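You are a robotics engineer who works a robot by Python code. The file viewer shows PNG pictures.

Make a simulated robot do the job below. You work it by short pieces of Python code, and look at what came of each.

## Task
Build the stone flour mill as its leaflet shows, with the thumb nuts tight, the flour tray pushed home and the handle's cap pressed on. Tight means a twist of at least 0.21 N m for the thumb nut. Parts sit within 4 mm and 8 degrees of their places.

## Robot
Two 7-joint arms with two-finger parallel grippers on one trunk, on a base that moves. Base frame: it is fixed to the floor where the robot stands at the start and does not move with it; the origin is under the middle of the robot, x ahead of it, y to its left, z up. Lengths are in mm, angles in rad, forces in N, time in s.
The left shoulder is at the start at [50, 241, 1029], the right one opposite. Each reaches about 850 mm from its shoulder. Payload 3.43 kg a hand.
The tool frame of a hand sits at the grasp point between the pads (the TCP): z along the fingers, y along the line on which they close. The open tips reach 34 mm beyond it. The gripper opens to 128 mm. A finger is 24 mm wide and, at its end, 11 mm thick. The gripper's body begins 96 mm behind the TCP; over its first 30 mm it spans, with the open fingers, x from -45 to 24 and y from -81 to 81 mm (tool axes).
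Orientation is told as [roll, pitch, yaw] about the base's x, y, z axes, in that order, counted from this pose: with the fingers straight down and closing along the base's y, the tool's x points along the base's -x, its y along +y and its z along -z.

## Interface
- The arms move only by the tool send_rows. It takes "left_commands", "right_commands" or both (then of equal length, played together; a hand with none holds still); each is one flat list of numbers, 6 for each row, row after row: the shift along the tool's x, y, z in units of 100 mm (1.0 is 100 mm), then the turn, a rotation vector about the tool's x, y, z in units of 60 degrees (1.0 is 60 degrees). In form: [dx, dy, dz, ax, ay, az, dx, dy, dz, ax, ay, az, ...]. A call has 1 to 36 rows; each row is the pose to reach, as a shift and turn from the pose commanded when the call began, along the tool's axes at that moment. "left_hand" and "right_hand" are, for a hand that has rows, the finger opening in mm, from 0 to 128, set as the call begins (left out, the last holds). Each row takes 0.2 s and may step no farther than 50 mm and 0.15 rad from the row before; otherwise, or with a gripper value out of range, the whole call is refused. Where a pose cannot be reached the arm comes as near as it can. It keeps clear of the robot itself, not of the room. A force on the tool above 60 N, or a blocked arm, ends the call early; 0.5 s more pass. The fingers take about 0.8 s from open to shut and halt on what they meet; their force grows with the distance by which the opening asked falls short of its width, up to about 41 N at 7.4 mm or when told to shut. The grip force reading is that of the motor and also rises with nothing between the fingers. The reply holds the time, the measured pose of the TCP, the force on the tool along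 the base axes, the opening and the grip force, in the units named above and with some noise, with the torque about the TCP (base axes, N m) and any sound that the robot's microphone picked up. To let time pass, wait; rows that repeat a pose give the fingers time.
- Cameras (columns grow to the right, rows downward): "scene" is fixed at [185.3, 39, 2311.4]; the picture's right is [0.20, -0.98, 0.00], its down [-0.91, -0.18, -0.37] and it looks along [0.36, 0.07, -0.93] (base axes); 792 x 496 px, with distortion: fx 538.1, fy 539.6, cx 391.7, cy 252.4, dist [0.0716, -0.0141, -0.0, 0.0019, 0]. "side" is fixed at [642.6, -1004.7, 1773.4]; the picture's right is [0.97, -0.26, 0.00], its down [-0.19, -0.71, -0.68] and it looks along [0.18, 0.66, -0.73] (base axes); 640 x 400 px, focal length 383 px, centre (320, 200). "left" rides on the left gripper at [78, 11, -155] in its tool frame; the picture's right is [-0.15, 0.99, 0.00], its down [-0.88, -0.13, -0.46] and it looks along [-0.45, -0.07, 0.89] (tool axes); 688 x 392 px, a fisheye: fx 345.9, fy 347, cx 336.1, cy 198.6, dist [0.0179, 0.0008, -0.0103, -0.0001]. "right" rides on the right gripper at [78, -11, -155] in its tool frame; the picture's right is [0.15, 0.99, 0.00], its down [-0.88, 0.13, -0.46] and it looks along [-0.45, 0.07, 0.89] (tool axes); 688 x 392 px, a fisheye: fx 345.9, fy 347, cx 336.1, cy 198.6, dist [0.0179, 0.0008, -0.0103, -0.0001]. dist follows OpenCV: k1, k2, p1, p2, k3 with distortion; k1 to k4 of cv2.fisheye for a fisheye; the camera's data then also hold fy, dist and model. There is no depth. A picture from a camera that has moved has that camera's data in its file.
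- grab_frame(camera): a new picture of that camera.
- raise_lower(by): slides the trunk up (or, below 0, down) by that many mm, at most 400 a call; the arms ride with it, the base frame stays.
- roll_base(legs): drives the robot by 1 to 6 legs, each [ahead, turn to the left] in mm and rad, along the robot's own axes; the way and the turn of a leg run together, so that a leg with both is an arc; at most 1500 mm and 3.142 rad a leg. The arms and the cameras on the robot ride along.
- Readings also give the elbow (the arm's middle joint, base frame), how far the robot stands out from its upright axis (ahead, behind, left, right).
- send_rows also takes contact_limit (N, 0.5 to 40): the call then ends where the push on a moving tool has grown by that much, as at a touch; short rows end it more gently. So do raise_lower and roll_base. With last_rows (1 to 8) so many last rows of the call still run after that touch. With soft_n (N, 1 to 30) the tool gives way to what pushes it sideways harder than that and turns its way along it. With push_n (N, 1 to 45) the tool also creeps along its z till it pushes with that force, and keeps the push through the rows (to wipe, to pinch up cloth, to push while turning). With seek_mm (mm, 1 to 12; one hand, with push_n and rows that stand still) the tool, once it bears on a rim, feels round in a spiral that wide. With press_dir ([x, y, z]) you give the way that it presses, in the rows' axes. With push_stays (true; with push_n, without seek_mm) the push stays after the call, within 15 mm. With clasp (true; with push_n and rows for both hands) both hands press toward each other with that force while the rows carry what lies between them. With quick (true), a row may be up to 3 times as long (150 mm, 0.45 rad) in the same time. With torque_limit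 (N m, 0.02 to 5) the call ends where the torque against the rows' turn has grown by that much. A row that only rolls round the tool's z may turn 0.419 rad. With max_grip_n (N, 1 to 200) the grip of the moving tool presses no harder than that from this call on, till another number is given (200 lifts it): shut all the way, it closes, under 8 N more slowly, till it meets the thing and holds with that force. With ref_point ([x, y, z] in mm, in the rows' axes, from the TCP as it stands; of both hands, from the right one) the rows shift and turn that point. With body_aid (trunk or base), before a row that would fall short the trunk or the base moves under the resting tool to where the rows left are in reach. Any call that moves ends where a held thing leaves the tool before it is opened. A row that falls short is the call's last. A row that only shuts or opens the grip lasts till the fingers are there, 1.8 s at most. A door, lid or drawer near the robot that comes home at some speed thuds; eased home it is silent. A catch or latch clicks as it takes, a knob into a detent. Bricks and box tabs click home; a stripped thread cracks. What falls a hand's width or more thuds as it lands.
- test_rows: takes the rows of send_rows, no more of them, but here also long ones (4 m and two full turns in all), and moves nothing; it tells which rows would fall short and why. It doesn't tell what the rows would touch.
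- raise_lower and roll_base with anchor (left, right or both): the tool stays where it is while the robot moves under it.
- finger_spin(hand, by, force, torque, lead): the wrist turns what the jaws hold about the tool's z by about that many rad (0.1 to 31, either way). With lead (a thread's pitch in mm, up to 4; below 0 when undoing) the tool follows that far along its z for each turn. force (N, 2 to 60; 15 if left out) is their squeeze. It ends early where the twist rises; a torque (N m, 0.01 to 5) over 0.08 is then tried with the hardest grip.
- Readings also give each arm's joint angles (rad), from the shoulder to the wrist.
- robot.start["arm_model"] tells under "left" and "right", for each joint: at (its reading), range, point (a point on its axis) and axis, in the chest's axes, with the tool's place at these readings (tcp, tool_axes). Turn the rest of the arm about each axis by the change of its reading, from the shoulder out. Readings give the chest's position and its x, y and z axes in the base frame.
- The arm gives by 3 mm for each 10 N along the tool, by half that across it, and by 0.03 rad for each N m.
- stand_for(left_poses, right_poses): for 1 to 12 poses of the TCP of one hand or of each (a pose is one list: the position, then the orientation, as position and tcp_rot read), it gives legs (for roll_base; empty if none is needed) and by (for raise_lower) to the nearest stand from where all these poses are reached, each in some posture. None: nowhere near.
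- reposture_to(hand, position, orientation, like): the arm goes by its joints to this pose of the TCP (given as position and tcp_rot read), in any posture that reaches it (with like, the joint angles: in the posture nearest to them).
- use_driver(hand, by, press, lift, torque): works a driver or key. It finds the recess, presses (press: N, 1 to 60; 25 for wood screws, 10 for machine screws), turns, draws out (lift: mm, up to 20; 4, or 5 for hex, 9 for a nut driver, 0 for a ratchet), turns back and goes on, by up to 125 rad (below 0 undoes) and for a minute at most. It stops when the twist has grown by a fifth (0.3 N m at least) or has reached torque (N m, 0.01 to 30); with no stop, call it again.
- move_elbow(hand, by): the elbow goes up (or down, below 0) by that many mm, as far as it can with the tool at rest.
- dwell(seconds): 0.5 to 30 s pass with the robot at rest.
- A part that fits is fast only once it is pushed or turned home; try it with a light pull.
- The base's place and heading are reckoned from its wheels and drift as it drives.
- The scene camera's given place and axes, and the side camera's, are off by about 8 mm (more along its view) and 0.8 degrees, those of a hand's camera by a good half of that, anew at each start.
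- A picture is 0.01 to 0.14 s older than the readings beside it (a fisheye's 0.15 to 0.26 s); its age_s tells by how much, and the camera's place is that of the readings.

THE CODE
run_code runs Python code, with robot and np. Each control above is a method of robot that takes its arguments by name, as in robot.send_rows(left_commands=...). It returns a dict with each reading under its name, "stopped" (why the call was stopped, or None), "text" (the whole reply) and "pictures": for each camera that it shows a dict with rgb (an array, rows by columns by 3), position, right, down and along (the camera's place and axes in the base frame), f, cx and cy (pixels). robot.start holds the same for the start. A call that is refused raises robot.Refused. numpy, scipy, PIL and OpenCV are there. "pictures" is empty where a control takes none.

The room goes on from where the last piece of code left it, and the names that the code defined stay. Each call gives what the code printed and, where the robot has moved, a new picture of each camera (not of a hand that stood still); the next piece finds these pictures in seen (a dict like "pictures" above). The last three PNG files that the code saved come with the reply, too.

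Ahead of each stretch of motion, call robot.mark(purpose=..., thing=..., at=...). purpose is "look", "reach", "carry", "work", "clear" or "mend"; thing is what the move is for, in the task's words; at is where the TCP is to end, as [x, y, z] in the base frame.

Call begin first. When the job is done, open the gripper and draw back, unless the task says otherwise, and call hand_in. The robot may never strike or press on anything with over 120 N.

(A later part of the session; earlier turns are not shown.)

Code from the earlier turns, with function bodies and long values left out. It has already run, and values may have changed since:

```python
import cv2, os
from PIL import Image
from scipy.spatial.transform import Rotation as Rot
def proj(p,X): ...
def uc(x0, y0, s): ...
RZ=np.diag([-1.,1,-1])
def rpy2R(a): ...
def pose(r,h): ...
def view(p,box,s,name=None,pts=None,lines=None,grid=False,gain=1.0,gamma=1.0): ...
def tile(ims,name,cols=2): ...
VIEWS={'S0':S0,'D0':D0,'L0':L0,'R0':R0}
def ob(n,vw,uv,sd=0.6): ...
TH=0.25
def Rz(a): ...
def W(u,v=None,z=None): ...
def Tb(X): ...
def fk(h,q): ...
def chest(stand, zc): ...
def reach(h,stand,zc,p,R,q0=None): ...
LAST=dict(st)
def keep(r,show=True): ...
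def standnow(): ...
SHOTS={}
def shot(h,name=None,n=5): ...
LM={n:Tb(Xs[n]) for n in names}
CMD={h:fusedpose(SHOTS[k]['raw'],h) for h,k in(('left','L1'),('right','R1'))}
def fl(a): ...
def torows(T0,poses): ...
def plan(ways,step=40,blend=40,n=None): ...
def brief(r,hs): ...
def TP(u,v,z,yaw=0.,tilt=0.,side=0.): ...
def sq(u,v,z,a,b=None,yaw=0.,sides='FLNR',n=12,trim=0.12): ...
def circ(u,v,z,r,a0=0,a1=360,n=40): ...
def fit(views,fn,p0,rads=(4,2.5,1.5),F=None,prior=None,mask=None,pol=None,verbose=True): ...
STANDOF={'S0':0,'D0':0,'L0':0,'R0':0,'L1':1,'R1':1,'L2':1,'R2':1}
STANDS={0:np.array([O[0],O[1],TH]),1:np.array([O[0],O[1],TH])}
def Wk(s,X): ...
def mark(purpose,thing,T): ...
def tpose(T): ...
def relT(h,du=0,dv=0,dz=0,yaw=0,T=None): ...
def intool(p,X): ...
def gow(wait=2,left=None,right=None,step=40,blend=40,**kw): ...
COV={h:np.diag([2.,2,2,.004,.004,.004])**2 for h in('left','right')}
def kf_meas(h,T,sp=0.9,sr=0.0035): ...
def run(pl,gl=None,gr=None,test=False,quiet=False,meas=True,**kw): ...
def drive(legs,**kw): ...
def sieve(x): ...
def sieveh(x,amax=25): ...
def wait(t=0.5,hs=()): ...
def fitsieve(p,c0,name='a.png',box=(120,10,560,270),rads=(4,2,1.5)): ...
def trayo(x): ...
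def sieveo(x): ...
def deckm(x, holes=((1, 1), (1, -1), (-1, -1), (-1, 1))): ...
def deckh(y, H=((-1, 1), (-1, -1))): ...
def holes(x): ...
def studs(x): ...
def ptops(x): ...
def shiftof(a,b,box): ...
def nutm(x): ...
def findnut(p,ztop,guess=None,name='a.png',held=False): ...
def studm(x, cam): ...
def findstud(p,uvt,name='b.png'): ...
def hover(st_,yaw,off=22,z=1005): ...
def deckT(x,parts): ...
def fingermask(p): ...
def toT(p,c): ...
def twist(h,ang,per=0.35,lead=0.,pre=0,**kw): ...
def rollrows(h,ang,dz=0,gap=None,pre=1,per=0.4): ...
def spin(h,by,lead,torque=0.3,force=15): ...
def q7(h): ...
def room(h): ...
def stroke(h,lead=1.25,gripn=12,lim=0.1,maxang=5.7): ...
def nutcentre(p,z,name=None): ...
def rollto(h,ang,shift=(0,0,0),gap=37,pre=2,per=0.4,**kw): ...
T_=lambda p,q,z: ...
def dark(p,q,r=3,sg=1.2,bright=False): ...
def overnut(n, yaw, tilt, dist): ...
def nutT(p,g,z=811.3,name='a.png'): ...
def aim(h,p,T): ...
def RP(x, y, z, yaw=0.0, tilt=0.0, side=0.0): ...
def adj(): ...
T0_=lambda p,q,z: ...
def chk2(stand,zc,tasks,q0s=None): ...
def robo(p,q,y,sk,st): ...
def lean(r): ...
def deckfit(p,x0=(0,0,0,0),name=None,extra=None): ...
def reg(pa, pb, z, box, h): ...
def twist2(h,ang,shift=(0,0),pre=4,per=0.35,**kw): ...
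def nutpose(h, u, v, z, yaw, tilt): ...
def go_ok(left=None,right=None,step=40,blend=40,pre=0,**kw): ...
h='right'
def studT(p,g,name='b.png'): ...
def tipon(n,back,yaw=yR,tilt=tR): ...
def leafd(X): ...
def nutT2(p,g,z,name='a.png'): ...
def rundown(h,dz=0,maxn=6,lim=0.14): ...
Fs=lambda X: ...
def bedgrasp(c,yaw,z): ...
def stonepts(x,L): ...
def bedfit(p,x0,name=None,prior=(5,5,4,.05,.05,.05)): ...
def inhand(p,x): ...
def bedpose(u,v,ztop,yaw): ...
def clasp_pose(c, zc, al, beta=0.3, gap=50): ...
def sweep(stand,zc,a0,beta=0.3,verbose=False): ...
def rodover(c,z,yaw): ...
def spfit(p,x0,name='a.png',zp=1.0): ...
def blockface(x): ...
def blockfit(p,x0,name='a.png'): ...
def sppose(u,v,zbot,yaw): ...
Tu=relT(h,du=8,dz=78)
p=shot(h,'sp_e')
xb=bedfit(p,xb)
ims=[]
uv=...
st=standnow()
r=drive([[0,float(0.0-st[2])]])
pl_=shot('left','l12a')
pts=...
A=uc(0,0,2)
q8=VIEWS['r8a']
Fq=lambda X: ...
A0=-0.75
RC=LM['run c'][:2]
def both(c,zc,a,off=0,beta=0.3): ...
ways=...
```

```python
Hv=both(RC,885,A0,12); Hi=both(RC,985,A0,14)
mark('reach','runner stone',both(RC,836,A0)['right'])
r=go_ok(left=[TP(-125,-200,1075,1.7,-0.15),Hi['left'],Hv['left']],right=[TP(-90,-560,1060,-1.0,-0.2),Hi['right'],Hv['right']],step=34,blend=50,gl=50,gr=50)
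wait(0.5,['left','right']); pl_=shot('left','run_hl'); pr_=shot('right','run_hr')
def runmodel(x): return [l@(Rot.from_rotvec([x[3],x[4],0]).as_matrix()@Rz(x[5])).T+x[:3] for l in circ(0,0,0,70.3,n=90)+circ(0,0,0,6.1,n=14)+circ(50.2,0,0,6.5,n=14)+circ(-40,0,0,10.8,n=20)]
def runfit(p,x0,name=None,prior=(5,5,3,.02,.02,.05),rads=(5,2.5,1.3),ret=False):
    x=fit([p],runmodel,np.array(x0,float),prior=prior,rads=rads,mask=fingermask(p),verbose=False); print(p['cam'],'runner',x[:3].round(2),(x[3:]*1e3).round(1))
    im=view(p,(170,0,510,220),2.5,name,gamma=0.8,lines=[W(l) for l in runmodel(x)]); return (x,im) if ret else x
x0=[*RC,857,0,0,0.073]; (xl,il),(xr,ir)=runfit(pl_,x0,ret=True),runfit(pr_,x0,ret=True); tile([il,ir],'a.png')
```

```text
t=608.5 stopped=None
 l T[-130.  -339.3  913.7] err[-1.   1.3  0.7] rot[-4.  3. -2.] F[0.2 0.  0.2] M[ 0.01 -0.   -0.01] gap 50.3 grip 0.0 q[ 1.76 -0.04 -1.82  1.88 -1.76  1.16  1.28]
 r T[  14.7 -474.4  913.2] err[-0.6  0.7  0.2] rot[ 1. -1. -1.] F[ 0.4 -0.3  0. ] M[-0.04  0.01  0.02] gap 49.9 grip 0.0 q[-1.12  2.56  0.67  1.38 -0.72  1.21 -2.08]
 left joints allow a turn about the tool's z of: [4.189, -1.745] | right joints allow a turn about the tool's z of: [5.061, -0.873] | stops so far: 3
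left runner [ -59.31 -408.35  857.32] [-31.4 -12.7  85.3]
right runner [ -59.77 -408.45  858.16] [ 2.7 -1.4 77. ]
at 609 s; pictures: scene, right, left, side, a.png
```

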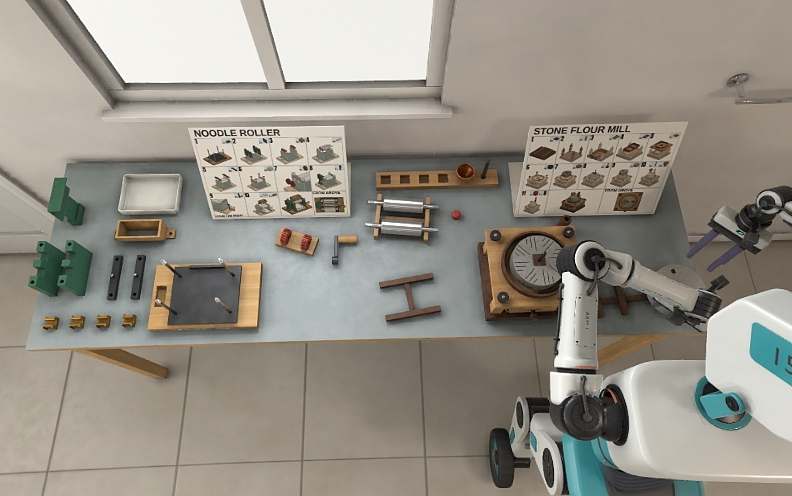

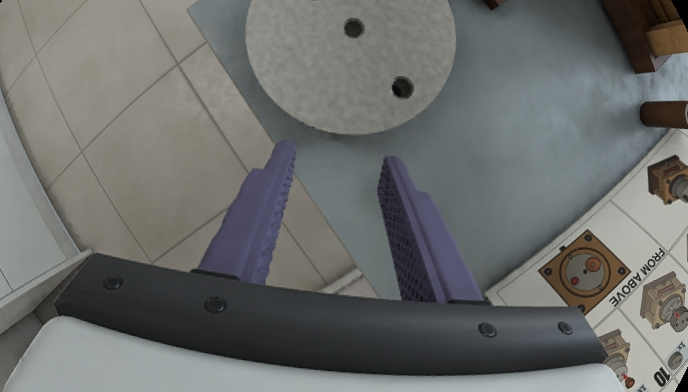

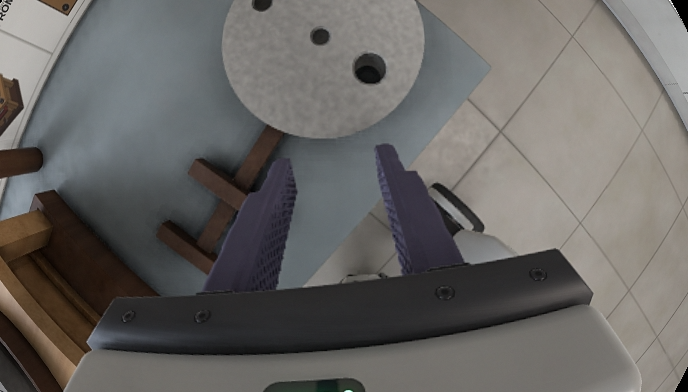

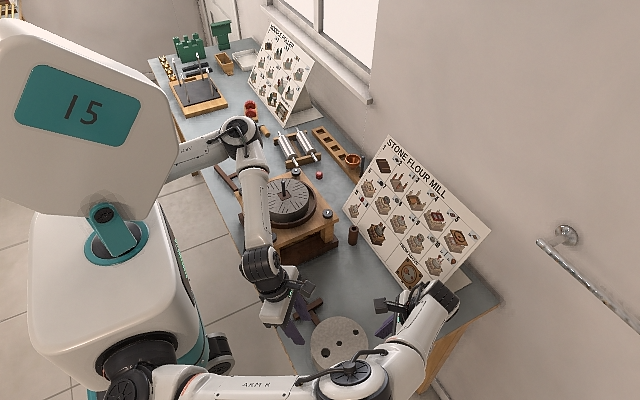

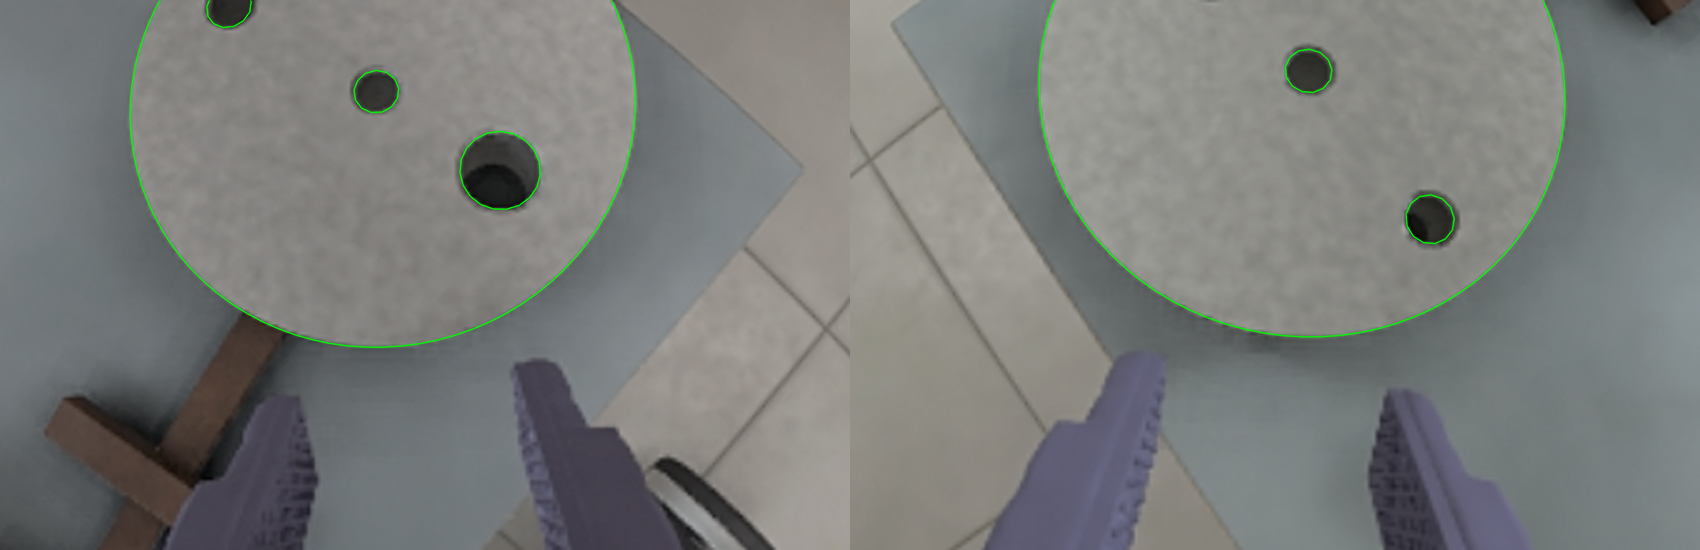

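```python
print(LAST['right_joint angles'],Tb(LAST['right_elbow']),Tb(LAST['left_elbow']))
RC=np.array([-59.5,-408.4])
def carryway(c0,z0,a0,c1=(0.8,-0.3),dA=-1.648):
    c0=np.array(c0,float); c1=np.array(c1,float)
    return [(c0,z0,a0),(c0,z0+110,a0+0.04*dA),(c0+(c1-c0)*0.25,1045,a0+0.33*dA),(c0+(c1-c0)*0.62,1064,a0+0.68*dA),(c1,1064,a0+dA),(c1,1000,a0+dA)]
ways={h_:[both(c,z,a)[h_] for c,z,a in carryway(RC,836,A0)] for h_ in('left','right')}
print(robot.test_rows(**{h_+'_commands':torows(CMD[h_],w) for h_,w in ways.items()})['text'])
pl=plan({h_:w for h_,w in ways.items()},30,20); print(len(pl['left']))
pl=plan({h_:w for h_,w in ways.items()},30,20,n=36); print(robot.test_rows(**{h_+'_commands':torows(CMD[h_],w) for h_,w in pl.items()})['text'])
```

```text
[-1.121, 2.562, 0.674, 1.381, -0.721, 1.204, -2.082] [-186.97 -619.99 1275.4 ] [ -95.08  -13.36 1226.9 ]
right hand would fall short: row 1, 4, 5, 6 (row 1: joint 1, 2 at its end (1 is at the shoulder); short by 23.0 mm and 0.0 rad; no clear posture reaches the last pose from here; it does with the base -100.0 mm ahead and 0.0 to the left; with body_aid the robot looks for a place from which the rows are in reach)
26
right hand would fall short: row 3, 22, 23, 24, 25, 26, 27, 28, 29, 30, 31, 32, 33, 34, 35, 36 (row 3: joint 1, 2 at its end (1 is at the shoulder); short by 11.0 mm and 0.0 rad; no clear posture reaches the last pose from here; it does with the base -100.0 mm ahead and 0.0 to the left; with body_aid the robot looks for a place from which the rows are in reach)
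at 609 s; pictures: scene, side
```

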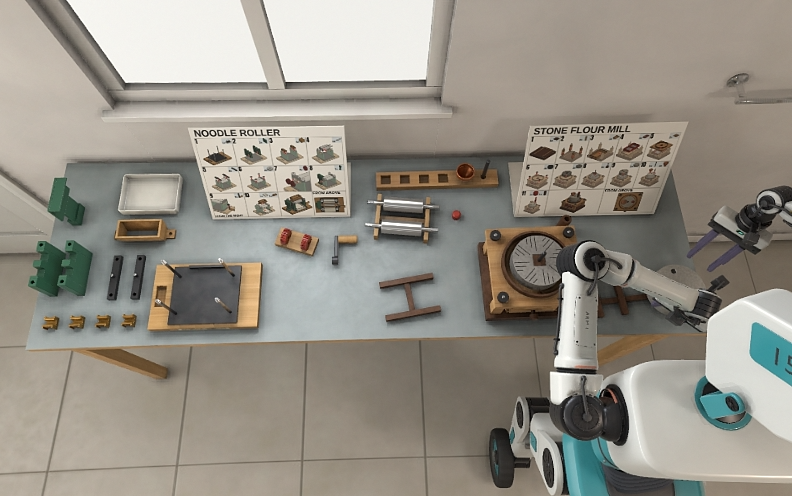

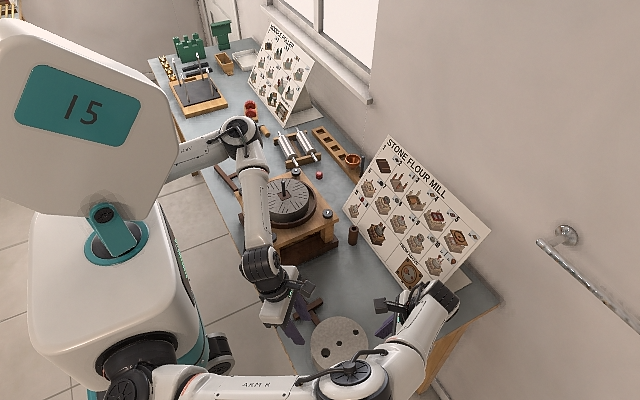

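```python
st=standnow(); zc=LAST['chest position'][2]; cC,RcC=chest(st,zc)
def tcpT(q,h='right'):
    p_,R_,pts=fk(h,q)[:3]; return Tb(cC+RcC@p_),Tb(pts@RcC.T+cC)
qn=np.array(LAST['right_joint angles']); print(tcpT(qn)[0],tpose(CMD['right']))
P2=both(RC,985,A0,14)['right']; qe=reach('right',st,zc,*P2,np.array([1.8,0.85,-1.75,1.5,-1.1,1.6,-1.65]))[0]; print('qe',qe)
for nm,P1 in(('same',P2),('a',TP(-60,-540,1015,-0.9,-0.3)),('b',TP(-130,-570,1015,-1.0,-0.3)),('c',TP(-170,-560,1015,-1.0,-0.2))):
    qs,ep,er,_=reach('right',st,zc,*P1,qn); X=np.array([tcpT(qs+(qe-qs)*f)[0] for f in np.linspace(0,1,21)]); a,b=X[0],X[-1]
    t=np.clip((X-a)@(b-a)/max((b-a)@(b-a),1),0,1); dev=np.linalg.norm(X-a-t[:,None]*(b-a),axis=1)
    print(nm,qs,round(ep,1),'dev',dev.max().round(),'z',X[:,2].min().round(),X[:,2].max().round(),'mid',X[10].round())
```

```text
[  18.36 -472.35  912.76] [  14.97 -474.59  913.23    0.      0.3    -0.75]
qe [ 1.82  0.78 -1.74  1.38 -1.11  1.69 -1.83]
same [-0.93  2.54  0.71  1.38 -0.68  1.41 -2.05] 0.0 dev 311.0 z 940.0 1084.0 mid [-114. -733.  981.]
a [-0.68  2.25  0.54  1.69 -0.78  1.38 -1.92] 0.1 dev 153.0 z 944.0 1034.0 mid [ -97. -646.  959.]
b [-0.35  1.98  0.33  1.93 -0.92  1.45 -1.77] 0.2 dev 63.0 z 953.0 1015.0 mid [ -91. -575.  957.]
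c [-0.05  1.9   0.14  2.16 -1.04  1.47 -1.61] 0.1 dev 47.0 z 967.0 1015.0 mid [ -92. -540.  970.]
at 609 s; pictures: none, as the robot has not moved
```

```python
h='right'; robot.mark(purpose='mend',thing='right arm posture for the runner stone',at=fl(P2[0].round(1)))
P1=TP(-135,-570,1020,-1.0,-0.3)
r=go_ok(right=[relT(h,du=-15,dv=-20,dz=60),P1],step=36,blend=40)
def R2rpy(R): return Rot.from_matrix(R@RZ.T).as_euler('xyz')
print(R2rpy(CMD[h][1]),LAST['right_tcp_rot'])
if not r['stopped'] and np.allclose(rpy2R(R2rpy(P2[1])),P2[1],atol=1e-6):
    try:
        r=keep(robot.reposture_to(hand='right',position=fl(P2[0]),orientation=fl(R2rpy(P2[1])),like=[1.85,0.78,-1.76,1.38,-1.1,1.67,-1.83]),False)
        CMD[h]=P2; COV[h]=np.diag([.9,.9,.9,.003,.003,.003])**2; brief(r,[h]); kf_meas(h,pose(r,h))
    except robot.Refused as e: print('refused',e)
```

```text
t=611.0 stopped=None
 r T[-133.4 -570.8 1018.8] err[ 1.6 -0.8 -1.2] rot[-3. -1. -1.] F[-0.3 -0.2  0. ] M[ 0.01 -0.01  0.  ] gap 49.9 grip 0.1 q[-0.34  1.99  0.33  1.93 -0.92  1.45 -1.76]
 right joints allow a turn about the tool's z of: [5.236, -1.222] | stops so far: 3
[-0.    0.3  -0.69] [-0.001, 0.297, -0.696]
t=615.6 stopped=None
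 r T[  14.8 -476.8 1011.4] err[ 0.7  0.2 -1.6] rot[-0.  4.  1.] F[-0.4  0.3 -0.2] M[0.01 0.02 0.  ] gap 49.9 grip 0.0 q[ 1.79  0.77 -1.71  1.36 -1.13  1.7  -1.83]
 stops so far: 3
at 616 s; pictures: scene, right, side
```

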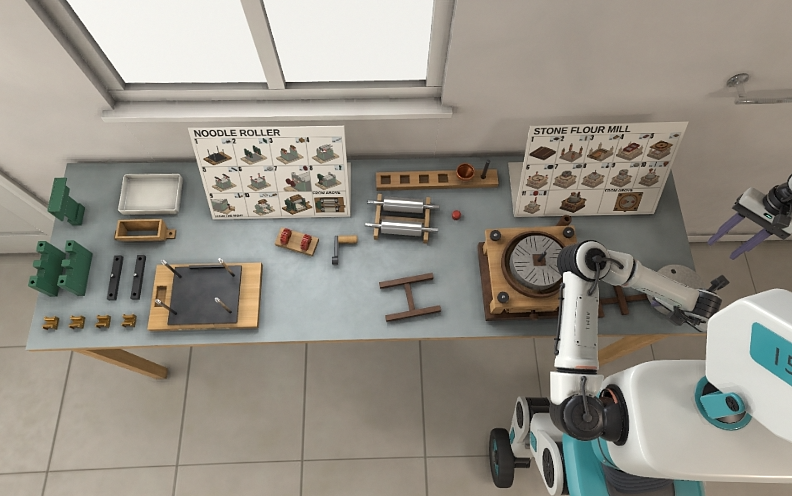

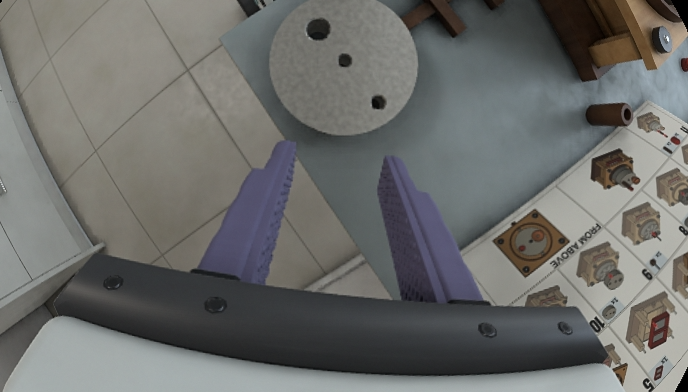

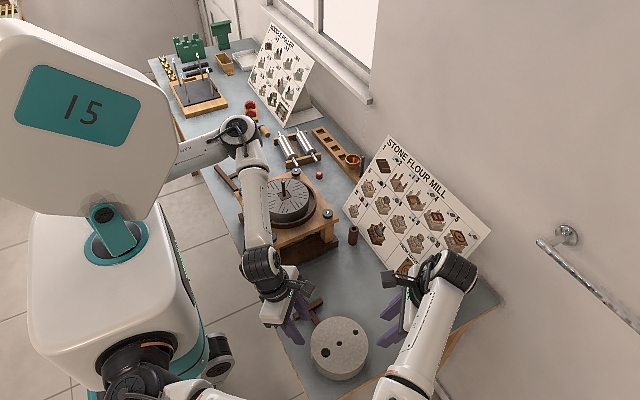

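```python
ways={h_:[both(RC,880,A0,8)[h_]]+[both(c,z,a)[h_] for c,z,a in carryway(RC,836,A0)] for h_ in('left','right')}
pl=plan(ways,30,20,n=36); print(robot.test_rows(**{h_+'_commands':torows(CMD[h_],w) for h_,w in pl.items()})['text'])
q=SHOTS['run_hr']; a,b,c=LM['leafBL'],LM['leafBR'],LM['leafTR']; ex=(b-a)/np.linalg.norm(b-a); ey=(c-b)-ex*((c-b)@ex); ey/=np.linalg.norm(ey)
def leafrect(q,x0,x1,y0,y1,s):
    X,Y=np.meshgrid(np.arange(x0,x1,1/s),np.arange(y1,y0,-1/s)); uv=proj(q,W(a+X.reshape(-1,1)*ex+Y.reshape(-1,1)*ey)).astype(np.float32)
    im=cv2.remap(q['rgb'],uv[:,0].reshape(X.shape),uv[:,1].reshape(X.shape),cv2.INTER_CUBIC); return (255*(im/255.)**0.7).astype(np.uint8)
Image.fromarray(leafrect(q,280,420,0,110,8)).save('a.png')
```

```text
every row is in reach
at 616 s; pictures: scene, side, a.png
```

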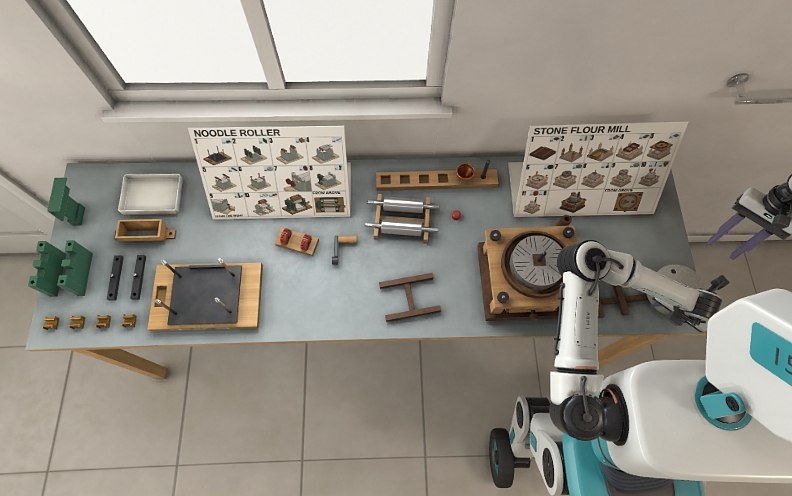

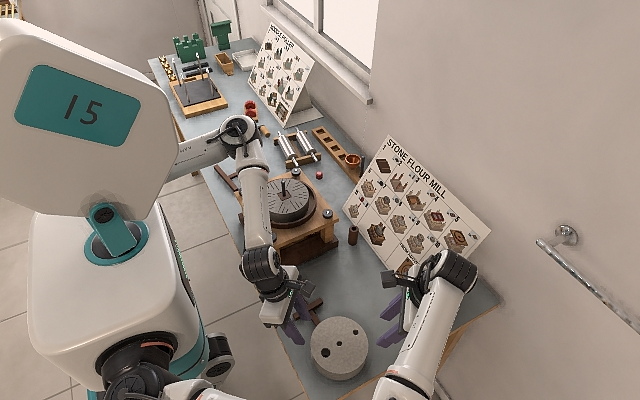

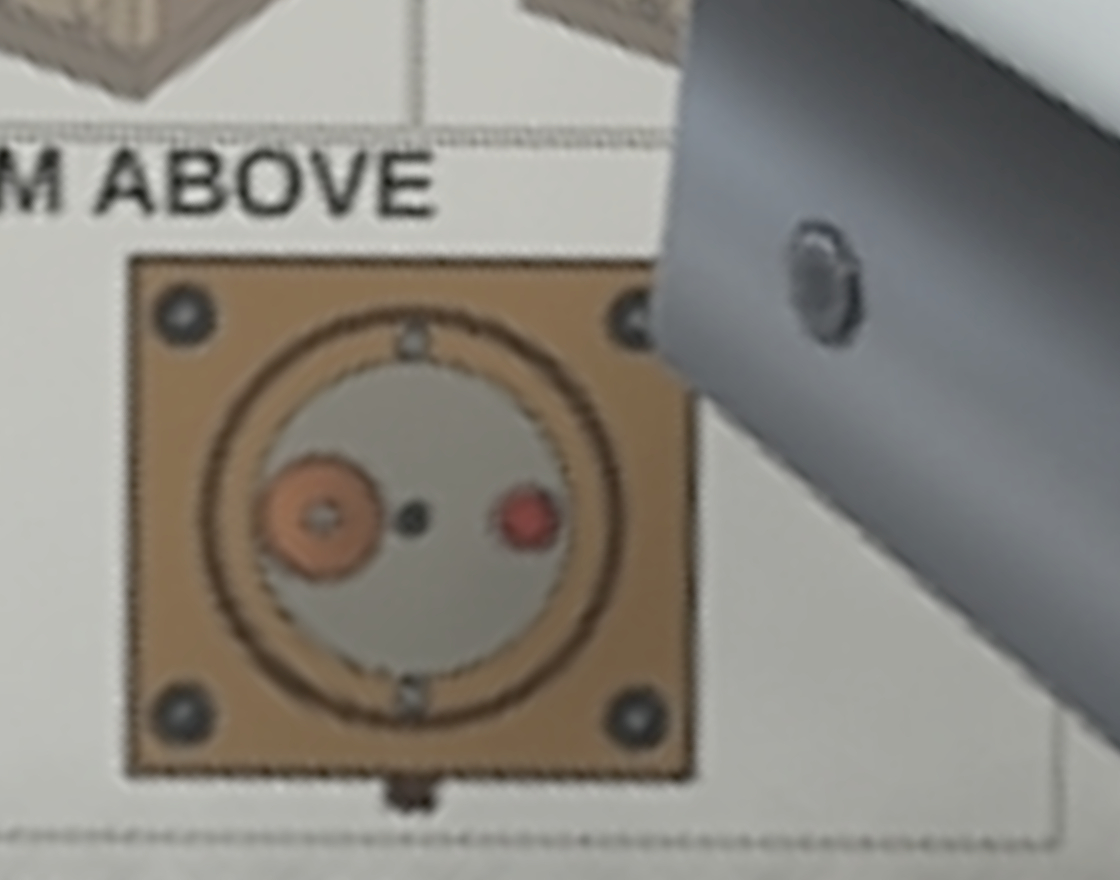

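```python
mark('reach','runner stone',both(RC,836,A0)['right'])
a=both(RC,875,A0,8); b=both(RC,837,A0,4)
r=go_ok(left=[a['left'],b['left']],right=[a['right'],b['right']],step=22,blend=10)
wait(0.5,['left','right']); pl_=shot('left','run_cl'); pr_=shot('right','run_cr')
x0=[*RC,857,0,0,0.077]; (xl,il),(xr,ir)=runfit(pl_,x0,ret=True,prior=(5,5,3,.004,.004,.05)),runfit(pr_,x0,ret=True,prior=(5,5,3,.004,.004,.05)); tile([il,ir],'a.png')
for q,x in((pl_,xl),(pr_,xr)):
    print(q['cam'],'centre in tool',intool(q,x[:3]))
    for sy in(1,-1):
        X=toT(q,[-12,sy*25,-33]); print('  tip',round(np.hypot(*(X-x[:3])[:2])-70,1),'below top',round(x[2]-X[2],1))
```

```text
t=617.8 stopped=None
 l T[-125.5 -346.8  864.8] err[ 0.3 -0.2 -0.2] rot[-4.  3. -2.] F[ 0.2 -0.1 -0.8] M[ 0.03  0.   -0.01] gap 50.3 grip 0.0 q[ 1.68 -0.09 -1.92  1.81 -1.86  1.09  1.31]
 r T[   8.5 -470.8  865.2] err[ 1.7 -0.6  0.2] rot[ 1.  3. -0.] F[0.4 0.3 1.1] M[-0.02  0.03  0.  ] gap 49.9 grip 0.2 q[ 1.54  0.77 -1.78  1.39 -1.26  1.42 -1.87]
 left joints allow a turn about the tool's z of: [4.363, -2.443] | right joints allow a turn about the tool's z of: [5.061, -1.047] | stops so far: 3
left runner [ -59.65 -408.28  858.79] [ 2.3 -1.3 70.6]
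right runner [ -58.23 -408.48  858.56] [ 0.9  0.4 72.1]
left centre in tool [-84.84  -0.58 -32.43]
  tip 4.0 below top 22.0
  tip 3.5 below top 22.3
right centre in tool [-85.09   0.66 -34.19]
  tip 4.2 below top 20.7
  tip 4.7 below top 20.7
at 618 s; pictures: scene, right, left, side, a.png
```

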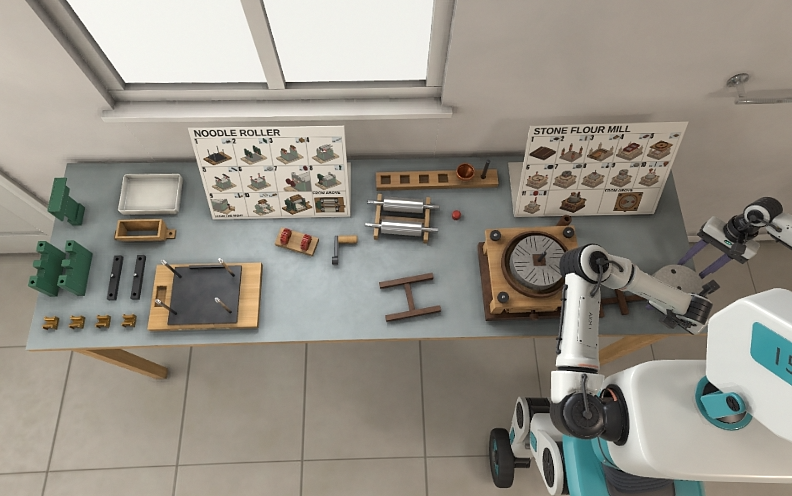

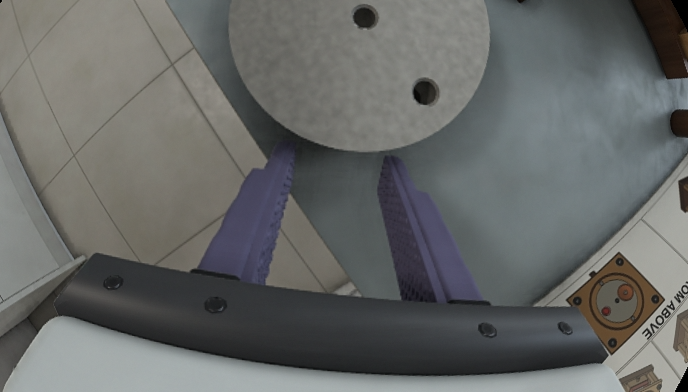

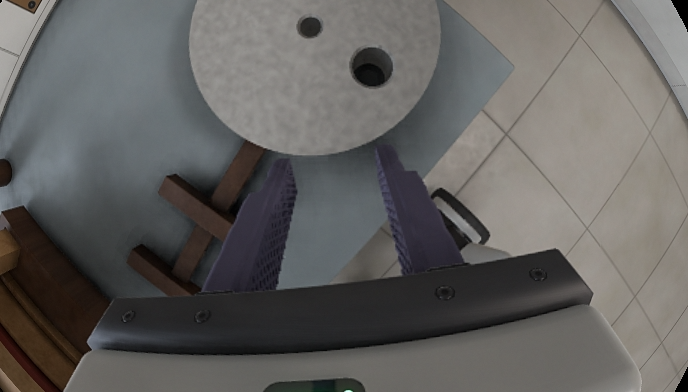

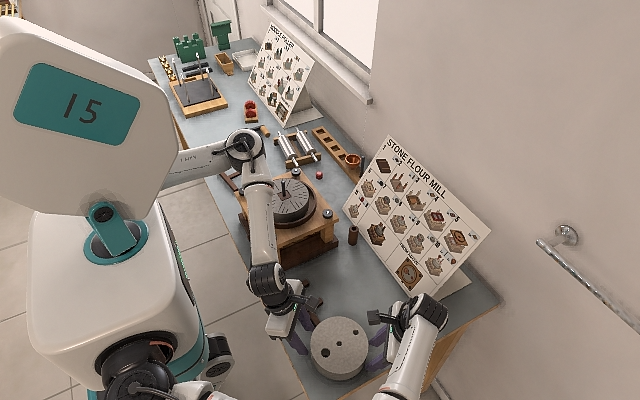

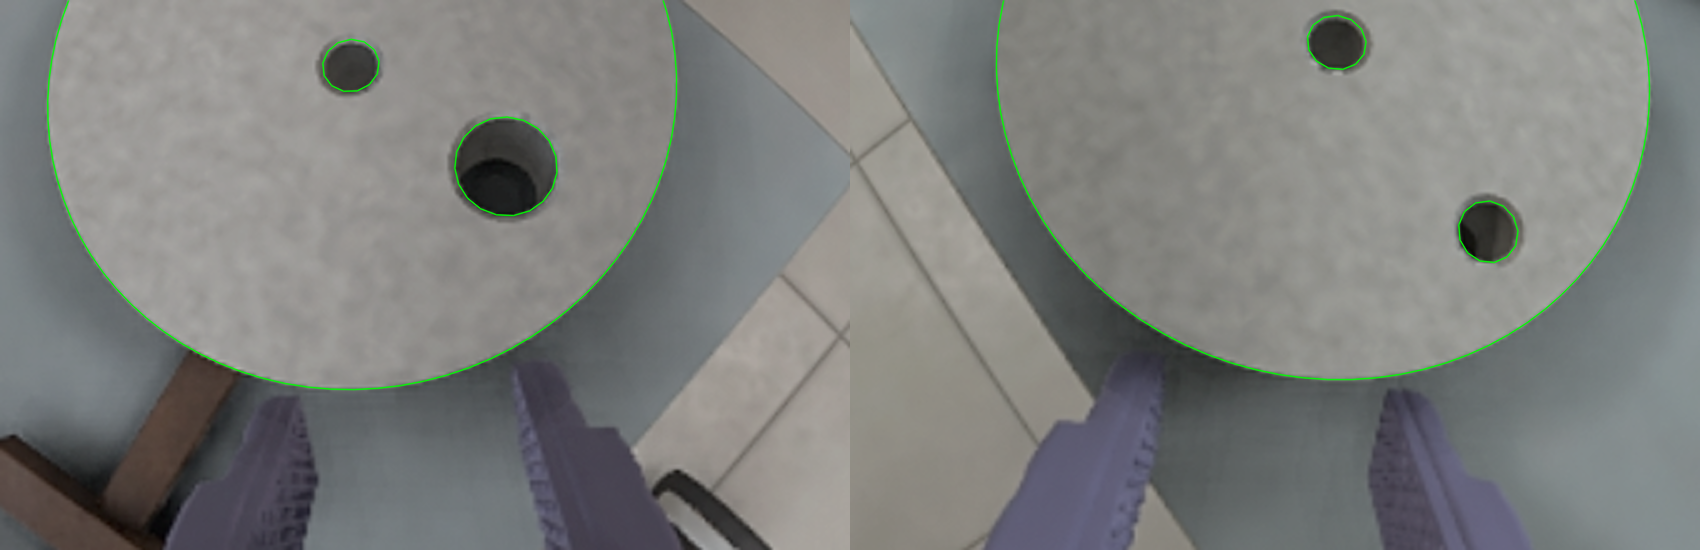

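```python
def radial(h_,d): 
    a=tpose(CMD[h_])[5]; return relT(h_,d*np.cos(a),d*np.sin(a),0)
mark('reach','runner stone',radial('right',-4))
r=run({'left':[radial('left',-1.5),radial('left',-2.8)],'right':[radial('right',-1.8),radial('right',-3.5)]})
C0={h_:CMD[h_] for h_ in('left','right')}
cen=W((xl[0]+xr[0])/2,(xl[1]+xr[1])/2,837); rp=CMD['right'][1].T@(cen-CMD['right'][0])
r=keep(robot.send_rows(left_commands=[0.]*6*8,right_commands=[0.]*6*8,clasp=True,push_n=35,ref_point=fl(rp)),True); brief(r,['left','right'])
pl_=shot('left','run_sl'); pr_=shot('right','run_sr')
(xl,il),(xr,ir)=runfit(pl_,xl,ret=True,prior=(5,5,3,.01,.01,.05)),runfit(pr_,xr,ret=True,prior=(5,5,3,.01,.01,.05)); tile([il,ir],'a.png')
for q,x in((pl_,xl),(pr_,xr)): print(q['cam'],'centre in tool',intool(q,x[:3]))
```

```text
t=619.0 stopped=None
 l T[-122.9 -348.8  863.5] err[ 0.9 -0.2 -1.5] rot[-3.  2. -2.] F[ 0.  -1.3  0.9] M[-0.01  0.01  0.01] gap 50.3 grip 0.0 q[ 1.68 -0.1  -1.92  1.8  -1.86  1.09  1.3 ]
 r T[   3.6 -468.8  865.3] err[-1.5 -0.7  0.2] rot[1. 2. 0.] F[0.1 0.1 0.1] M[ 0.03 -0.01 -0.01] gap 49.9 grip 0.0 q[ 1.54  0.77 -1.78  1.41 -1.26  1.41 -1.86]
 left joints allow a turn about the tool's z of: [4.363, -2.443] | right joints allow a turn about the tool's z of: [5.061, -1.047] | stops so far: 3
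time: 620.8
left_position: [750.9, -604.4, 864.0]
left_tcp_rot: [-0.004, 0.246, 2.697]
left_contact_force: [-29.3, 19.2, 9.0]
left_mean force: [-21.88, 14.23, 6.76]
left_torque: [0.45, 0.77, 0.06]
left_finger_gap: 50.7
left_grip_force: 2.7
left_joint angles: [1.669, -0.124, -1.902, 1.728, -1.773, 1.126, 1.225]
left_elbow: [675.5, -298.9, 1196.9]
right_position: [902.7, -677.1, 865.6]
right_tcp_rot: [0.001, 0.246, -0.454]
right_contact_force: [30.1, -13.3, -3.6]
right_mean force: [22.86, -9.83, -2.49]
right_torque: [-0.51, -0.92, 0.16]
right_finger_gap: 50.6
right_grip_force: 2.0
right_joint angles: [1.553, 0.792, -1.792, 1.487, -1.318, 1.381, -1.787]
right_elbow: [767.7, -927.3, 1163.2]
left joints allow a turn about the tool's z of: [4.189, -2.443]
right joints allow a turn about the tool's z of: [5.061, -1.222]
trunk travel left (down, up): [-343.0, 58.0]
robot x, y, heading: [384.0, -565.1, 0.258]
stands out: [571.0, 280.0, 298.0, 515.0]
chest position: [382.3, -566.4, 1172.6]
chest axes: [[0.9674, 0.2531, 0.0002], [-0.2531, 0.9674, -0.0006], [-0.0003, 0.0005, 1.0]]
stops so far: 3
t=620.8 stopped=None
 l T[-120.7 -351.8  864. ] err[ 2.9 -3.1 -0.8] rot[40. 36.  1.] F[-22.2  27.1   9. ] M[0.66 0.6  0.06] gap 50.7 grip 2.7 q[ 1.67 -0.12 -1.9   1.73 -1.77  1.13  1.23]
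 r T[   2.2 -466.8  865.6] err[-2.5  1.4  0.4] rot[-37. -41. -10.] F[ 24.7 -21.7  -3.6] M[-0.76 -0.72  0.16] gap 50.6 grip 2.0 q[ 1.55  0.79 -1.79  1.49 -1.32  1.38 -1.79]
 left joints allow a turn about the tool's z of: [4.189, -2.443] | right joints allow a turn about the tool's z of: [5.061, -1.222] | stops so far: 3
left runner [ -59.52 -408.65  857.62] [13.  -1.2 63.3]
right runner [ -59.67 -408.88  858.52] [ 2.6 -7.1 70.4]
left centre in tool [-80.15  -0.19 -26.51]
right centre in tool [-79.98  -0.16 -28.28]
at 621 s; pictures: scene, right, left, side, a.png
```

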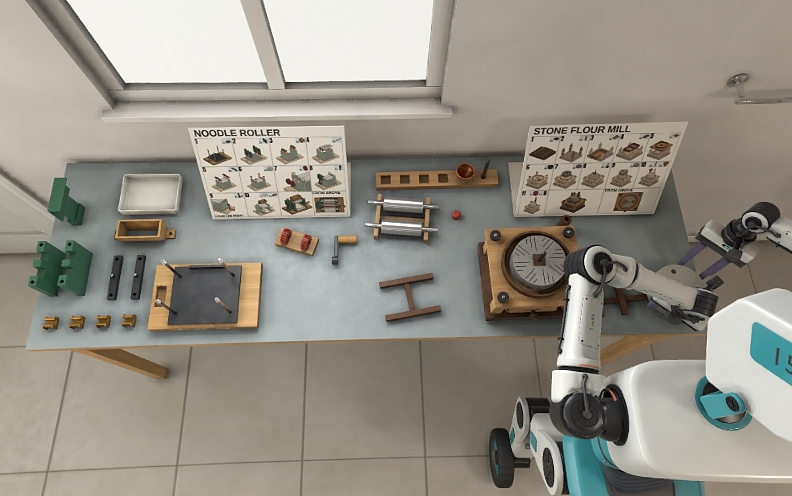

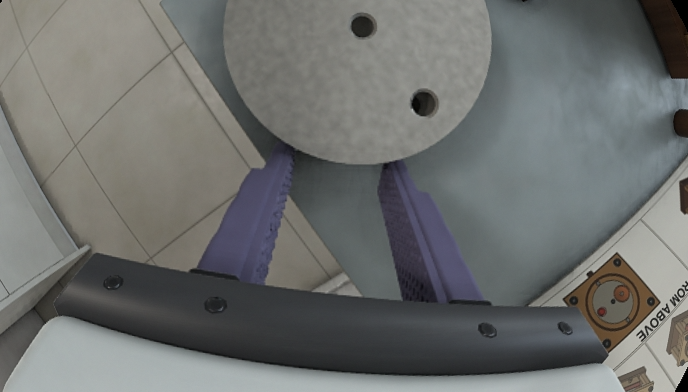

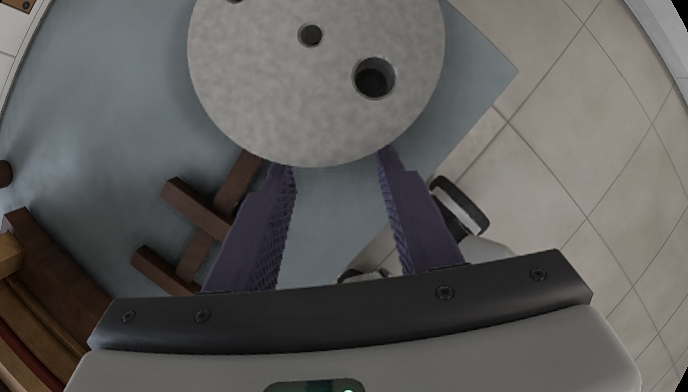

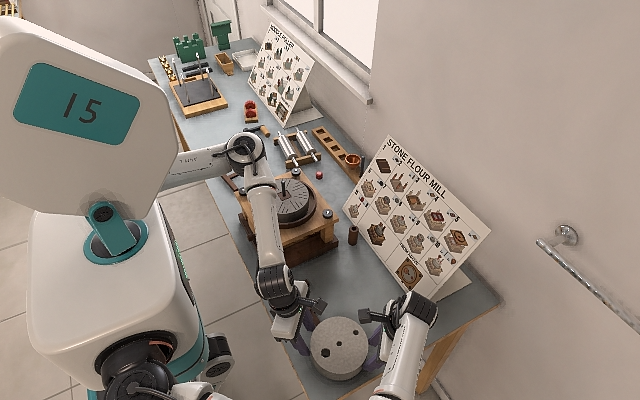

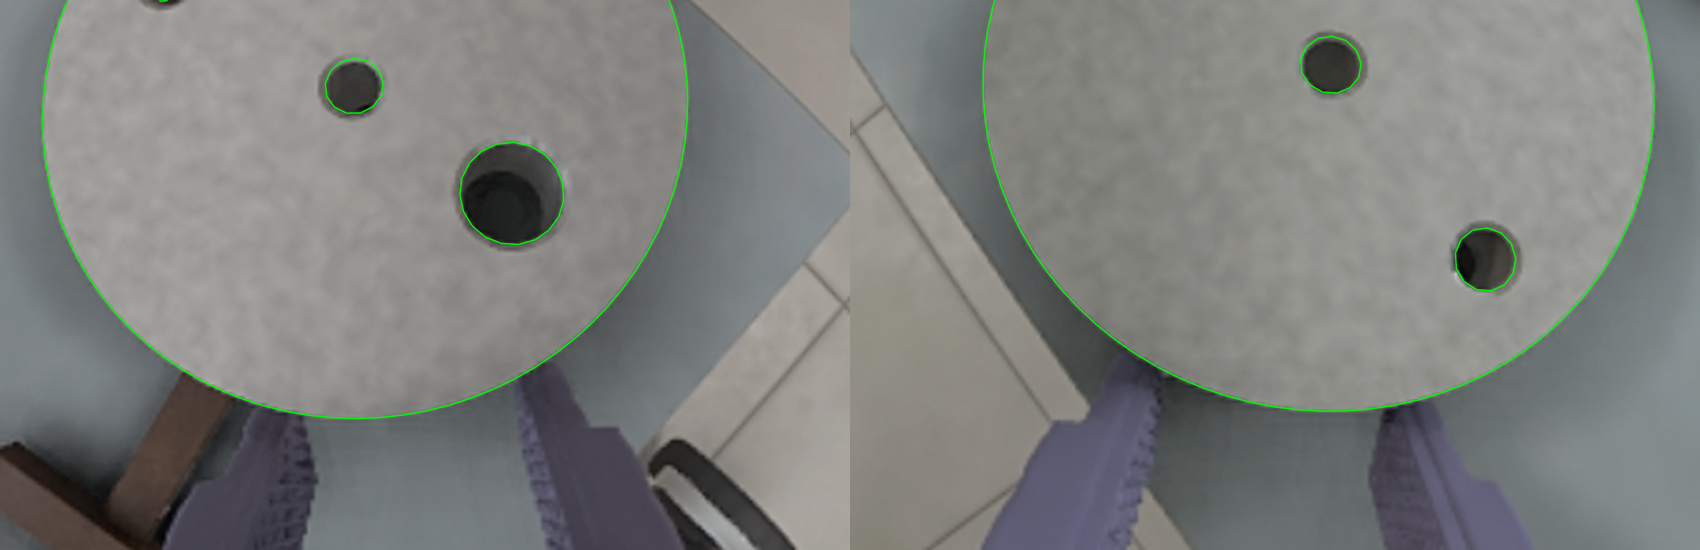

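```python
RCMD={h_:C0[h_][1].copy() for h_ in('left','right')}
def centre():
    return (pose(LAST,'left')[0]+pose(LAST,'right')[0])/2
def crows(steps):
    return {h_+'_commands':fl(np.concatenate([np.concatenate([RCMD[h_].T@(Rz(TH)@np.array(s[:3],float))/100,RCMD[h_].T@(np.array([0,0,s[3]])+(Rz(TH)@np.array([s[4],s[5],0]) if len(s)>4 else 0))/(np.pi/3)]) for s in steps])) for h_ in('left','right')}
def carry(steps,f=35,test=False,**kw):
    rp=RCMD['right'].T@(centre()+[0,0,-27]-pose(LAST,'right')[0]); a=crows(steps)
    if test: return robot.test_rows(**a,ref_point=fl(rp))['text']
    r=keep(robot.send_rows(**a,clasp=True,push_n=f,ref_point=fl(rp),**kw),False)
    if not r['stopped']:
        s=steps[-1]
        for h_ in RCMD: RCMD[h_]=Rot.from_rotvec(np.array([0,0,s[3]])+(Rz(TH)@np.array([s[4],s[5],0]) if len(s)>4 else 0)).as_matrix()@RCMD[h_]
    print('t',r['time'],'stopped',r['stopped'],[k for k in r if 'short' in k or 'sound' in k or 'heard' in k])
    for h_ in RCMD: print(' ',h_[0],tpose(pose(r,h_)),'F',np.array(r[h_+'_contact_force'])@Rz(TH),'q',np.array(r[h_+'_joint angles']))
    return r
def look2(x0,nm):
    global pl_,pr_,xl,xr
    pl_=shot('left',nm+'l'); pr_=shot('right',nm+'r')
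    (xl,il),(xr,ir)=runfit(pl_,x0,ret=True,prior=(5,5,3,.02,.02,.05)),runfit(pr_,x0,ret=True,prior=(5,5,3,.02,.02,.05)); tile([il,ir],'a.png')
    for q,x in((pl_,xl),(pr_,xr)): print(q['cam'],'centre in tool',intool(q,x[:3]))
mark('carry','runner stone',both((0.8,-0.3),1000,A0-1.642)['right'])
z0=centre()[2]
r=carry([(0,0,k,0) for k in(2,5,9,13,17,19,19,19,19)])
look2([-59.6,-408.7,858+centre()[2]-z0,0,0,0.07],'run_1')
```

```text
t 622.8 stopped None []
  l [-122.06 -353.16  873.3    -0.01    0.22    2.39] F [-23.81  24.59 -11.6 ] q [ 1.68 -0.13 -1.88  1.72 -1.73  1.15  1.2 ]
  r [  -0.23 -466.94  883.     -0.      0.24   -0.76] F [ 23.72 -25.2   -6.9 ] q [ 1.58  0.8  -1.78  1.51 -1.31  1.42 -1.77]
left runner [ -62.47 -407.54  870.22] [-64.2 -50.1  85.5]
right runner [ -62.33 -408.5   870.84] [-35.9 -52.4  57.5]
left centre in tool [-78.59  -0.88 -20.83]
right centre in tool [-80.17  -0.27 -32.23]
at 623 s; pictures: scene, right, left, side, a.png
```

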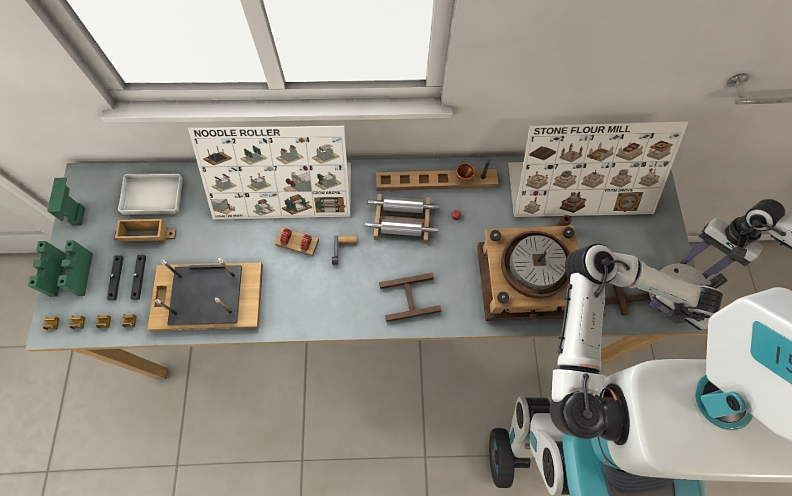

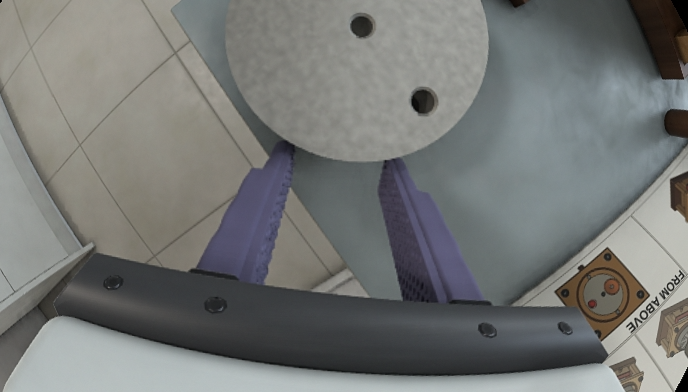

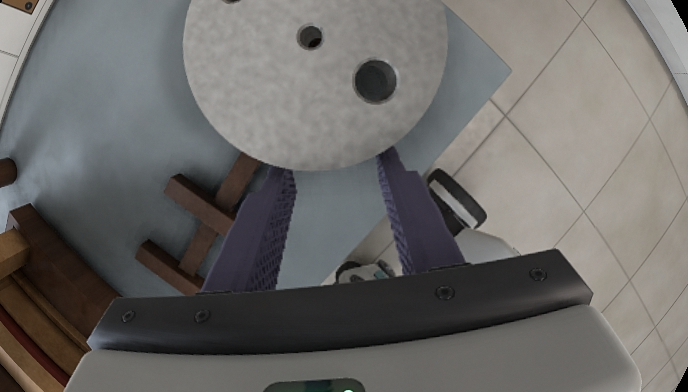

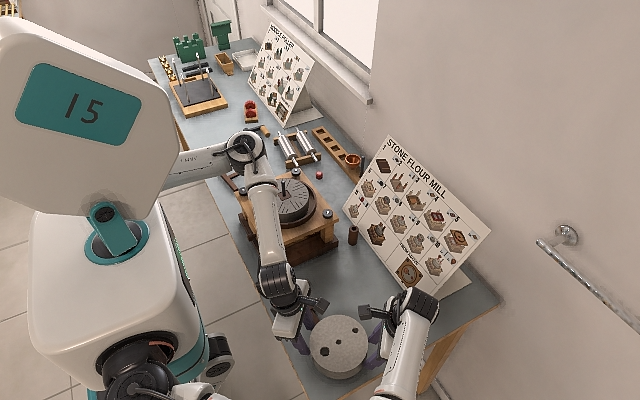

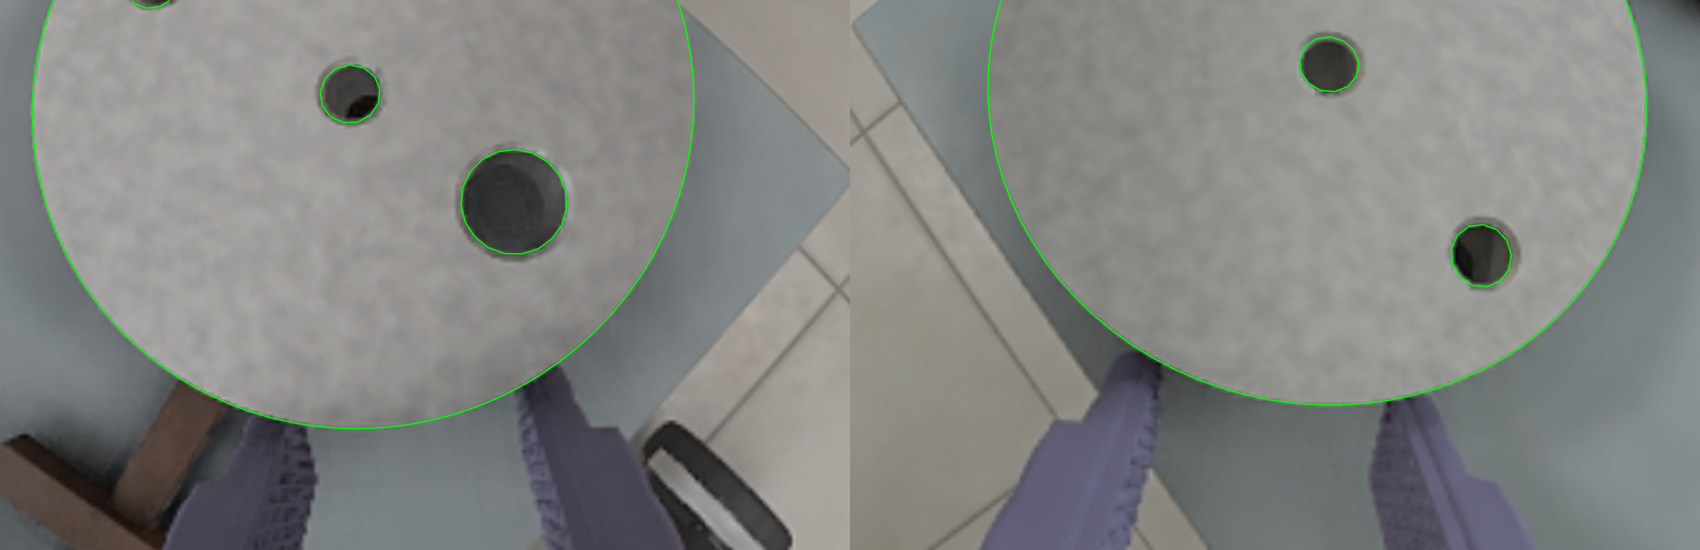

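```python
def crows(steps,dd=None):
    out={}
    for h_,sg in(('left',1),('right',-1)):
        rows=[]
        for i,s in enumerate(steps):
            e=np.array([0,0,sg*dd[i]/2]) if dd is not None else 0
            rows+=[RCMD[h_].T@(Rz(TH)@np.array(s[:3],float)+e)/100,RCMD[h_].T@(np.array([0,0,s[3]])+(Rz(TH)@np.array([s[4],s[5],0]) if len(s)>4 else 0))/(np.pi/3)]
        out[h_+'_commands']=fl(np.concatenate(rows))
    return out
def carry(steps,dd=None,f=35,test=False,**kw):
    rp=RCMD['right'].T@(centre()+[0,0,-27]-pose(LAST,'right')[0]); a=crows(steps,dd)
    if test: return robot.test_rows(**a,ref_point=fl(rp))['text']
    r=keep(robot.send_rows(**a,clasp=True,push_n=f,ref_point=fl(rp),**kw),False)
    if not r['stopped']:
        s=steps[-1]
        for h_ in RCMD: RCMD[h_]=Rot.from_rotvec(np.array([0,0,s[3]])+(Rz(TH)@np.array([s[4],s[5],0]) if len(s)>4 else 0)).as_matrix()@RCMD[h_]
    print('t',r['time'],'stopped',r['stopped'],[k for k in r if 'short' in k or 'sound' in k or 'heard' in k])
    for h_ in RCMD: print(' ',h_[0],tpose(pose(r,h_)),'F',np.array(r[h_+'_contact_force'])@Rz(TH),'q',np.array(r[h_+'_joint angles']))
    return r
def depth(q,x):
    R=Rot.from_rotvec([x[3],x[4],0]).as_matrix(); return [np.round((toT(q,[-12,sy*25,-33])-x[:3])@R,1)[2] for sy in(1,-1)]
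print('depth before',depth(pl_,xl),depth(pr_,xr))
z0=centre()[2]; zs=[4,12,24,36,46,52,52,52]
r=carry([(0,0,k,-0.10*k/52) for k in zs],dd=[2,5,7.5,8,8,8,8,8])
c=Tb(centre()); look2([c[0],c[1],870.5+centre()[2]-z0,0,0,0.07-0.1],'run_2'); print('depth',depth(pl_,xl),depth(pr_,xr))
```

```text
depth before [np.float64(-22.1), np.float64(-21.2)] [np.float64(-21.5), np.float64(-21.0)]
t 624.7 stopped None []
  l [-117.42 -349.07  931.9    -0.01    0.22    2.29] F [-21.38  26.97  -7.9 ] q [ 1.77 -0.06 -1.77  1.75 -1.61  1.21  1.03]
  r [  -7.7  -474.34  929.1     0.      0.24   -0.87] F [ 21.43 -26.15  -9.3 ] q [ 1.66  0.87 -1.74  1.59 -1.28  1.48 -1.64]
left runner [ -62.06 -410.6   922.5 ] [ -4.2 -17.5 -19. ]
right runner [ -61.37 -411.35  922.17] [ 24.4  -2.9 -32.6]
left centre in tool [-79.15  -0.49 -27.04]
right centre in tool [-79.66  -0.34 -26.47]
depth [np.float64(-19.7), np.float64(-19.9)] [np.float64(-21.7), np.float64(-21.0)]
at 625 s; pictures: scene, right, left, side, a.png
```

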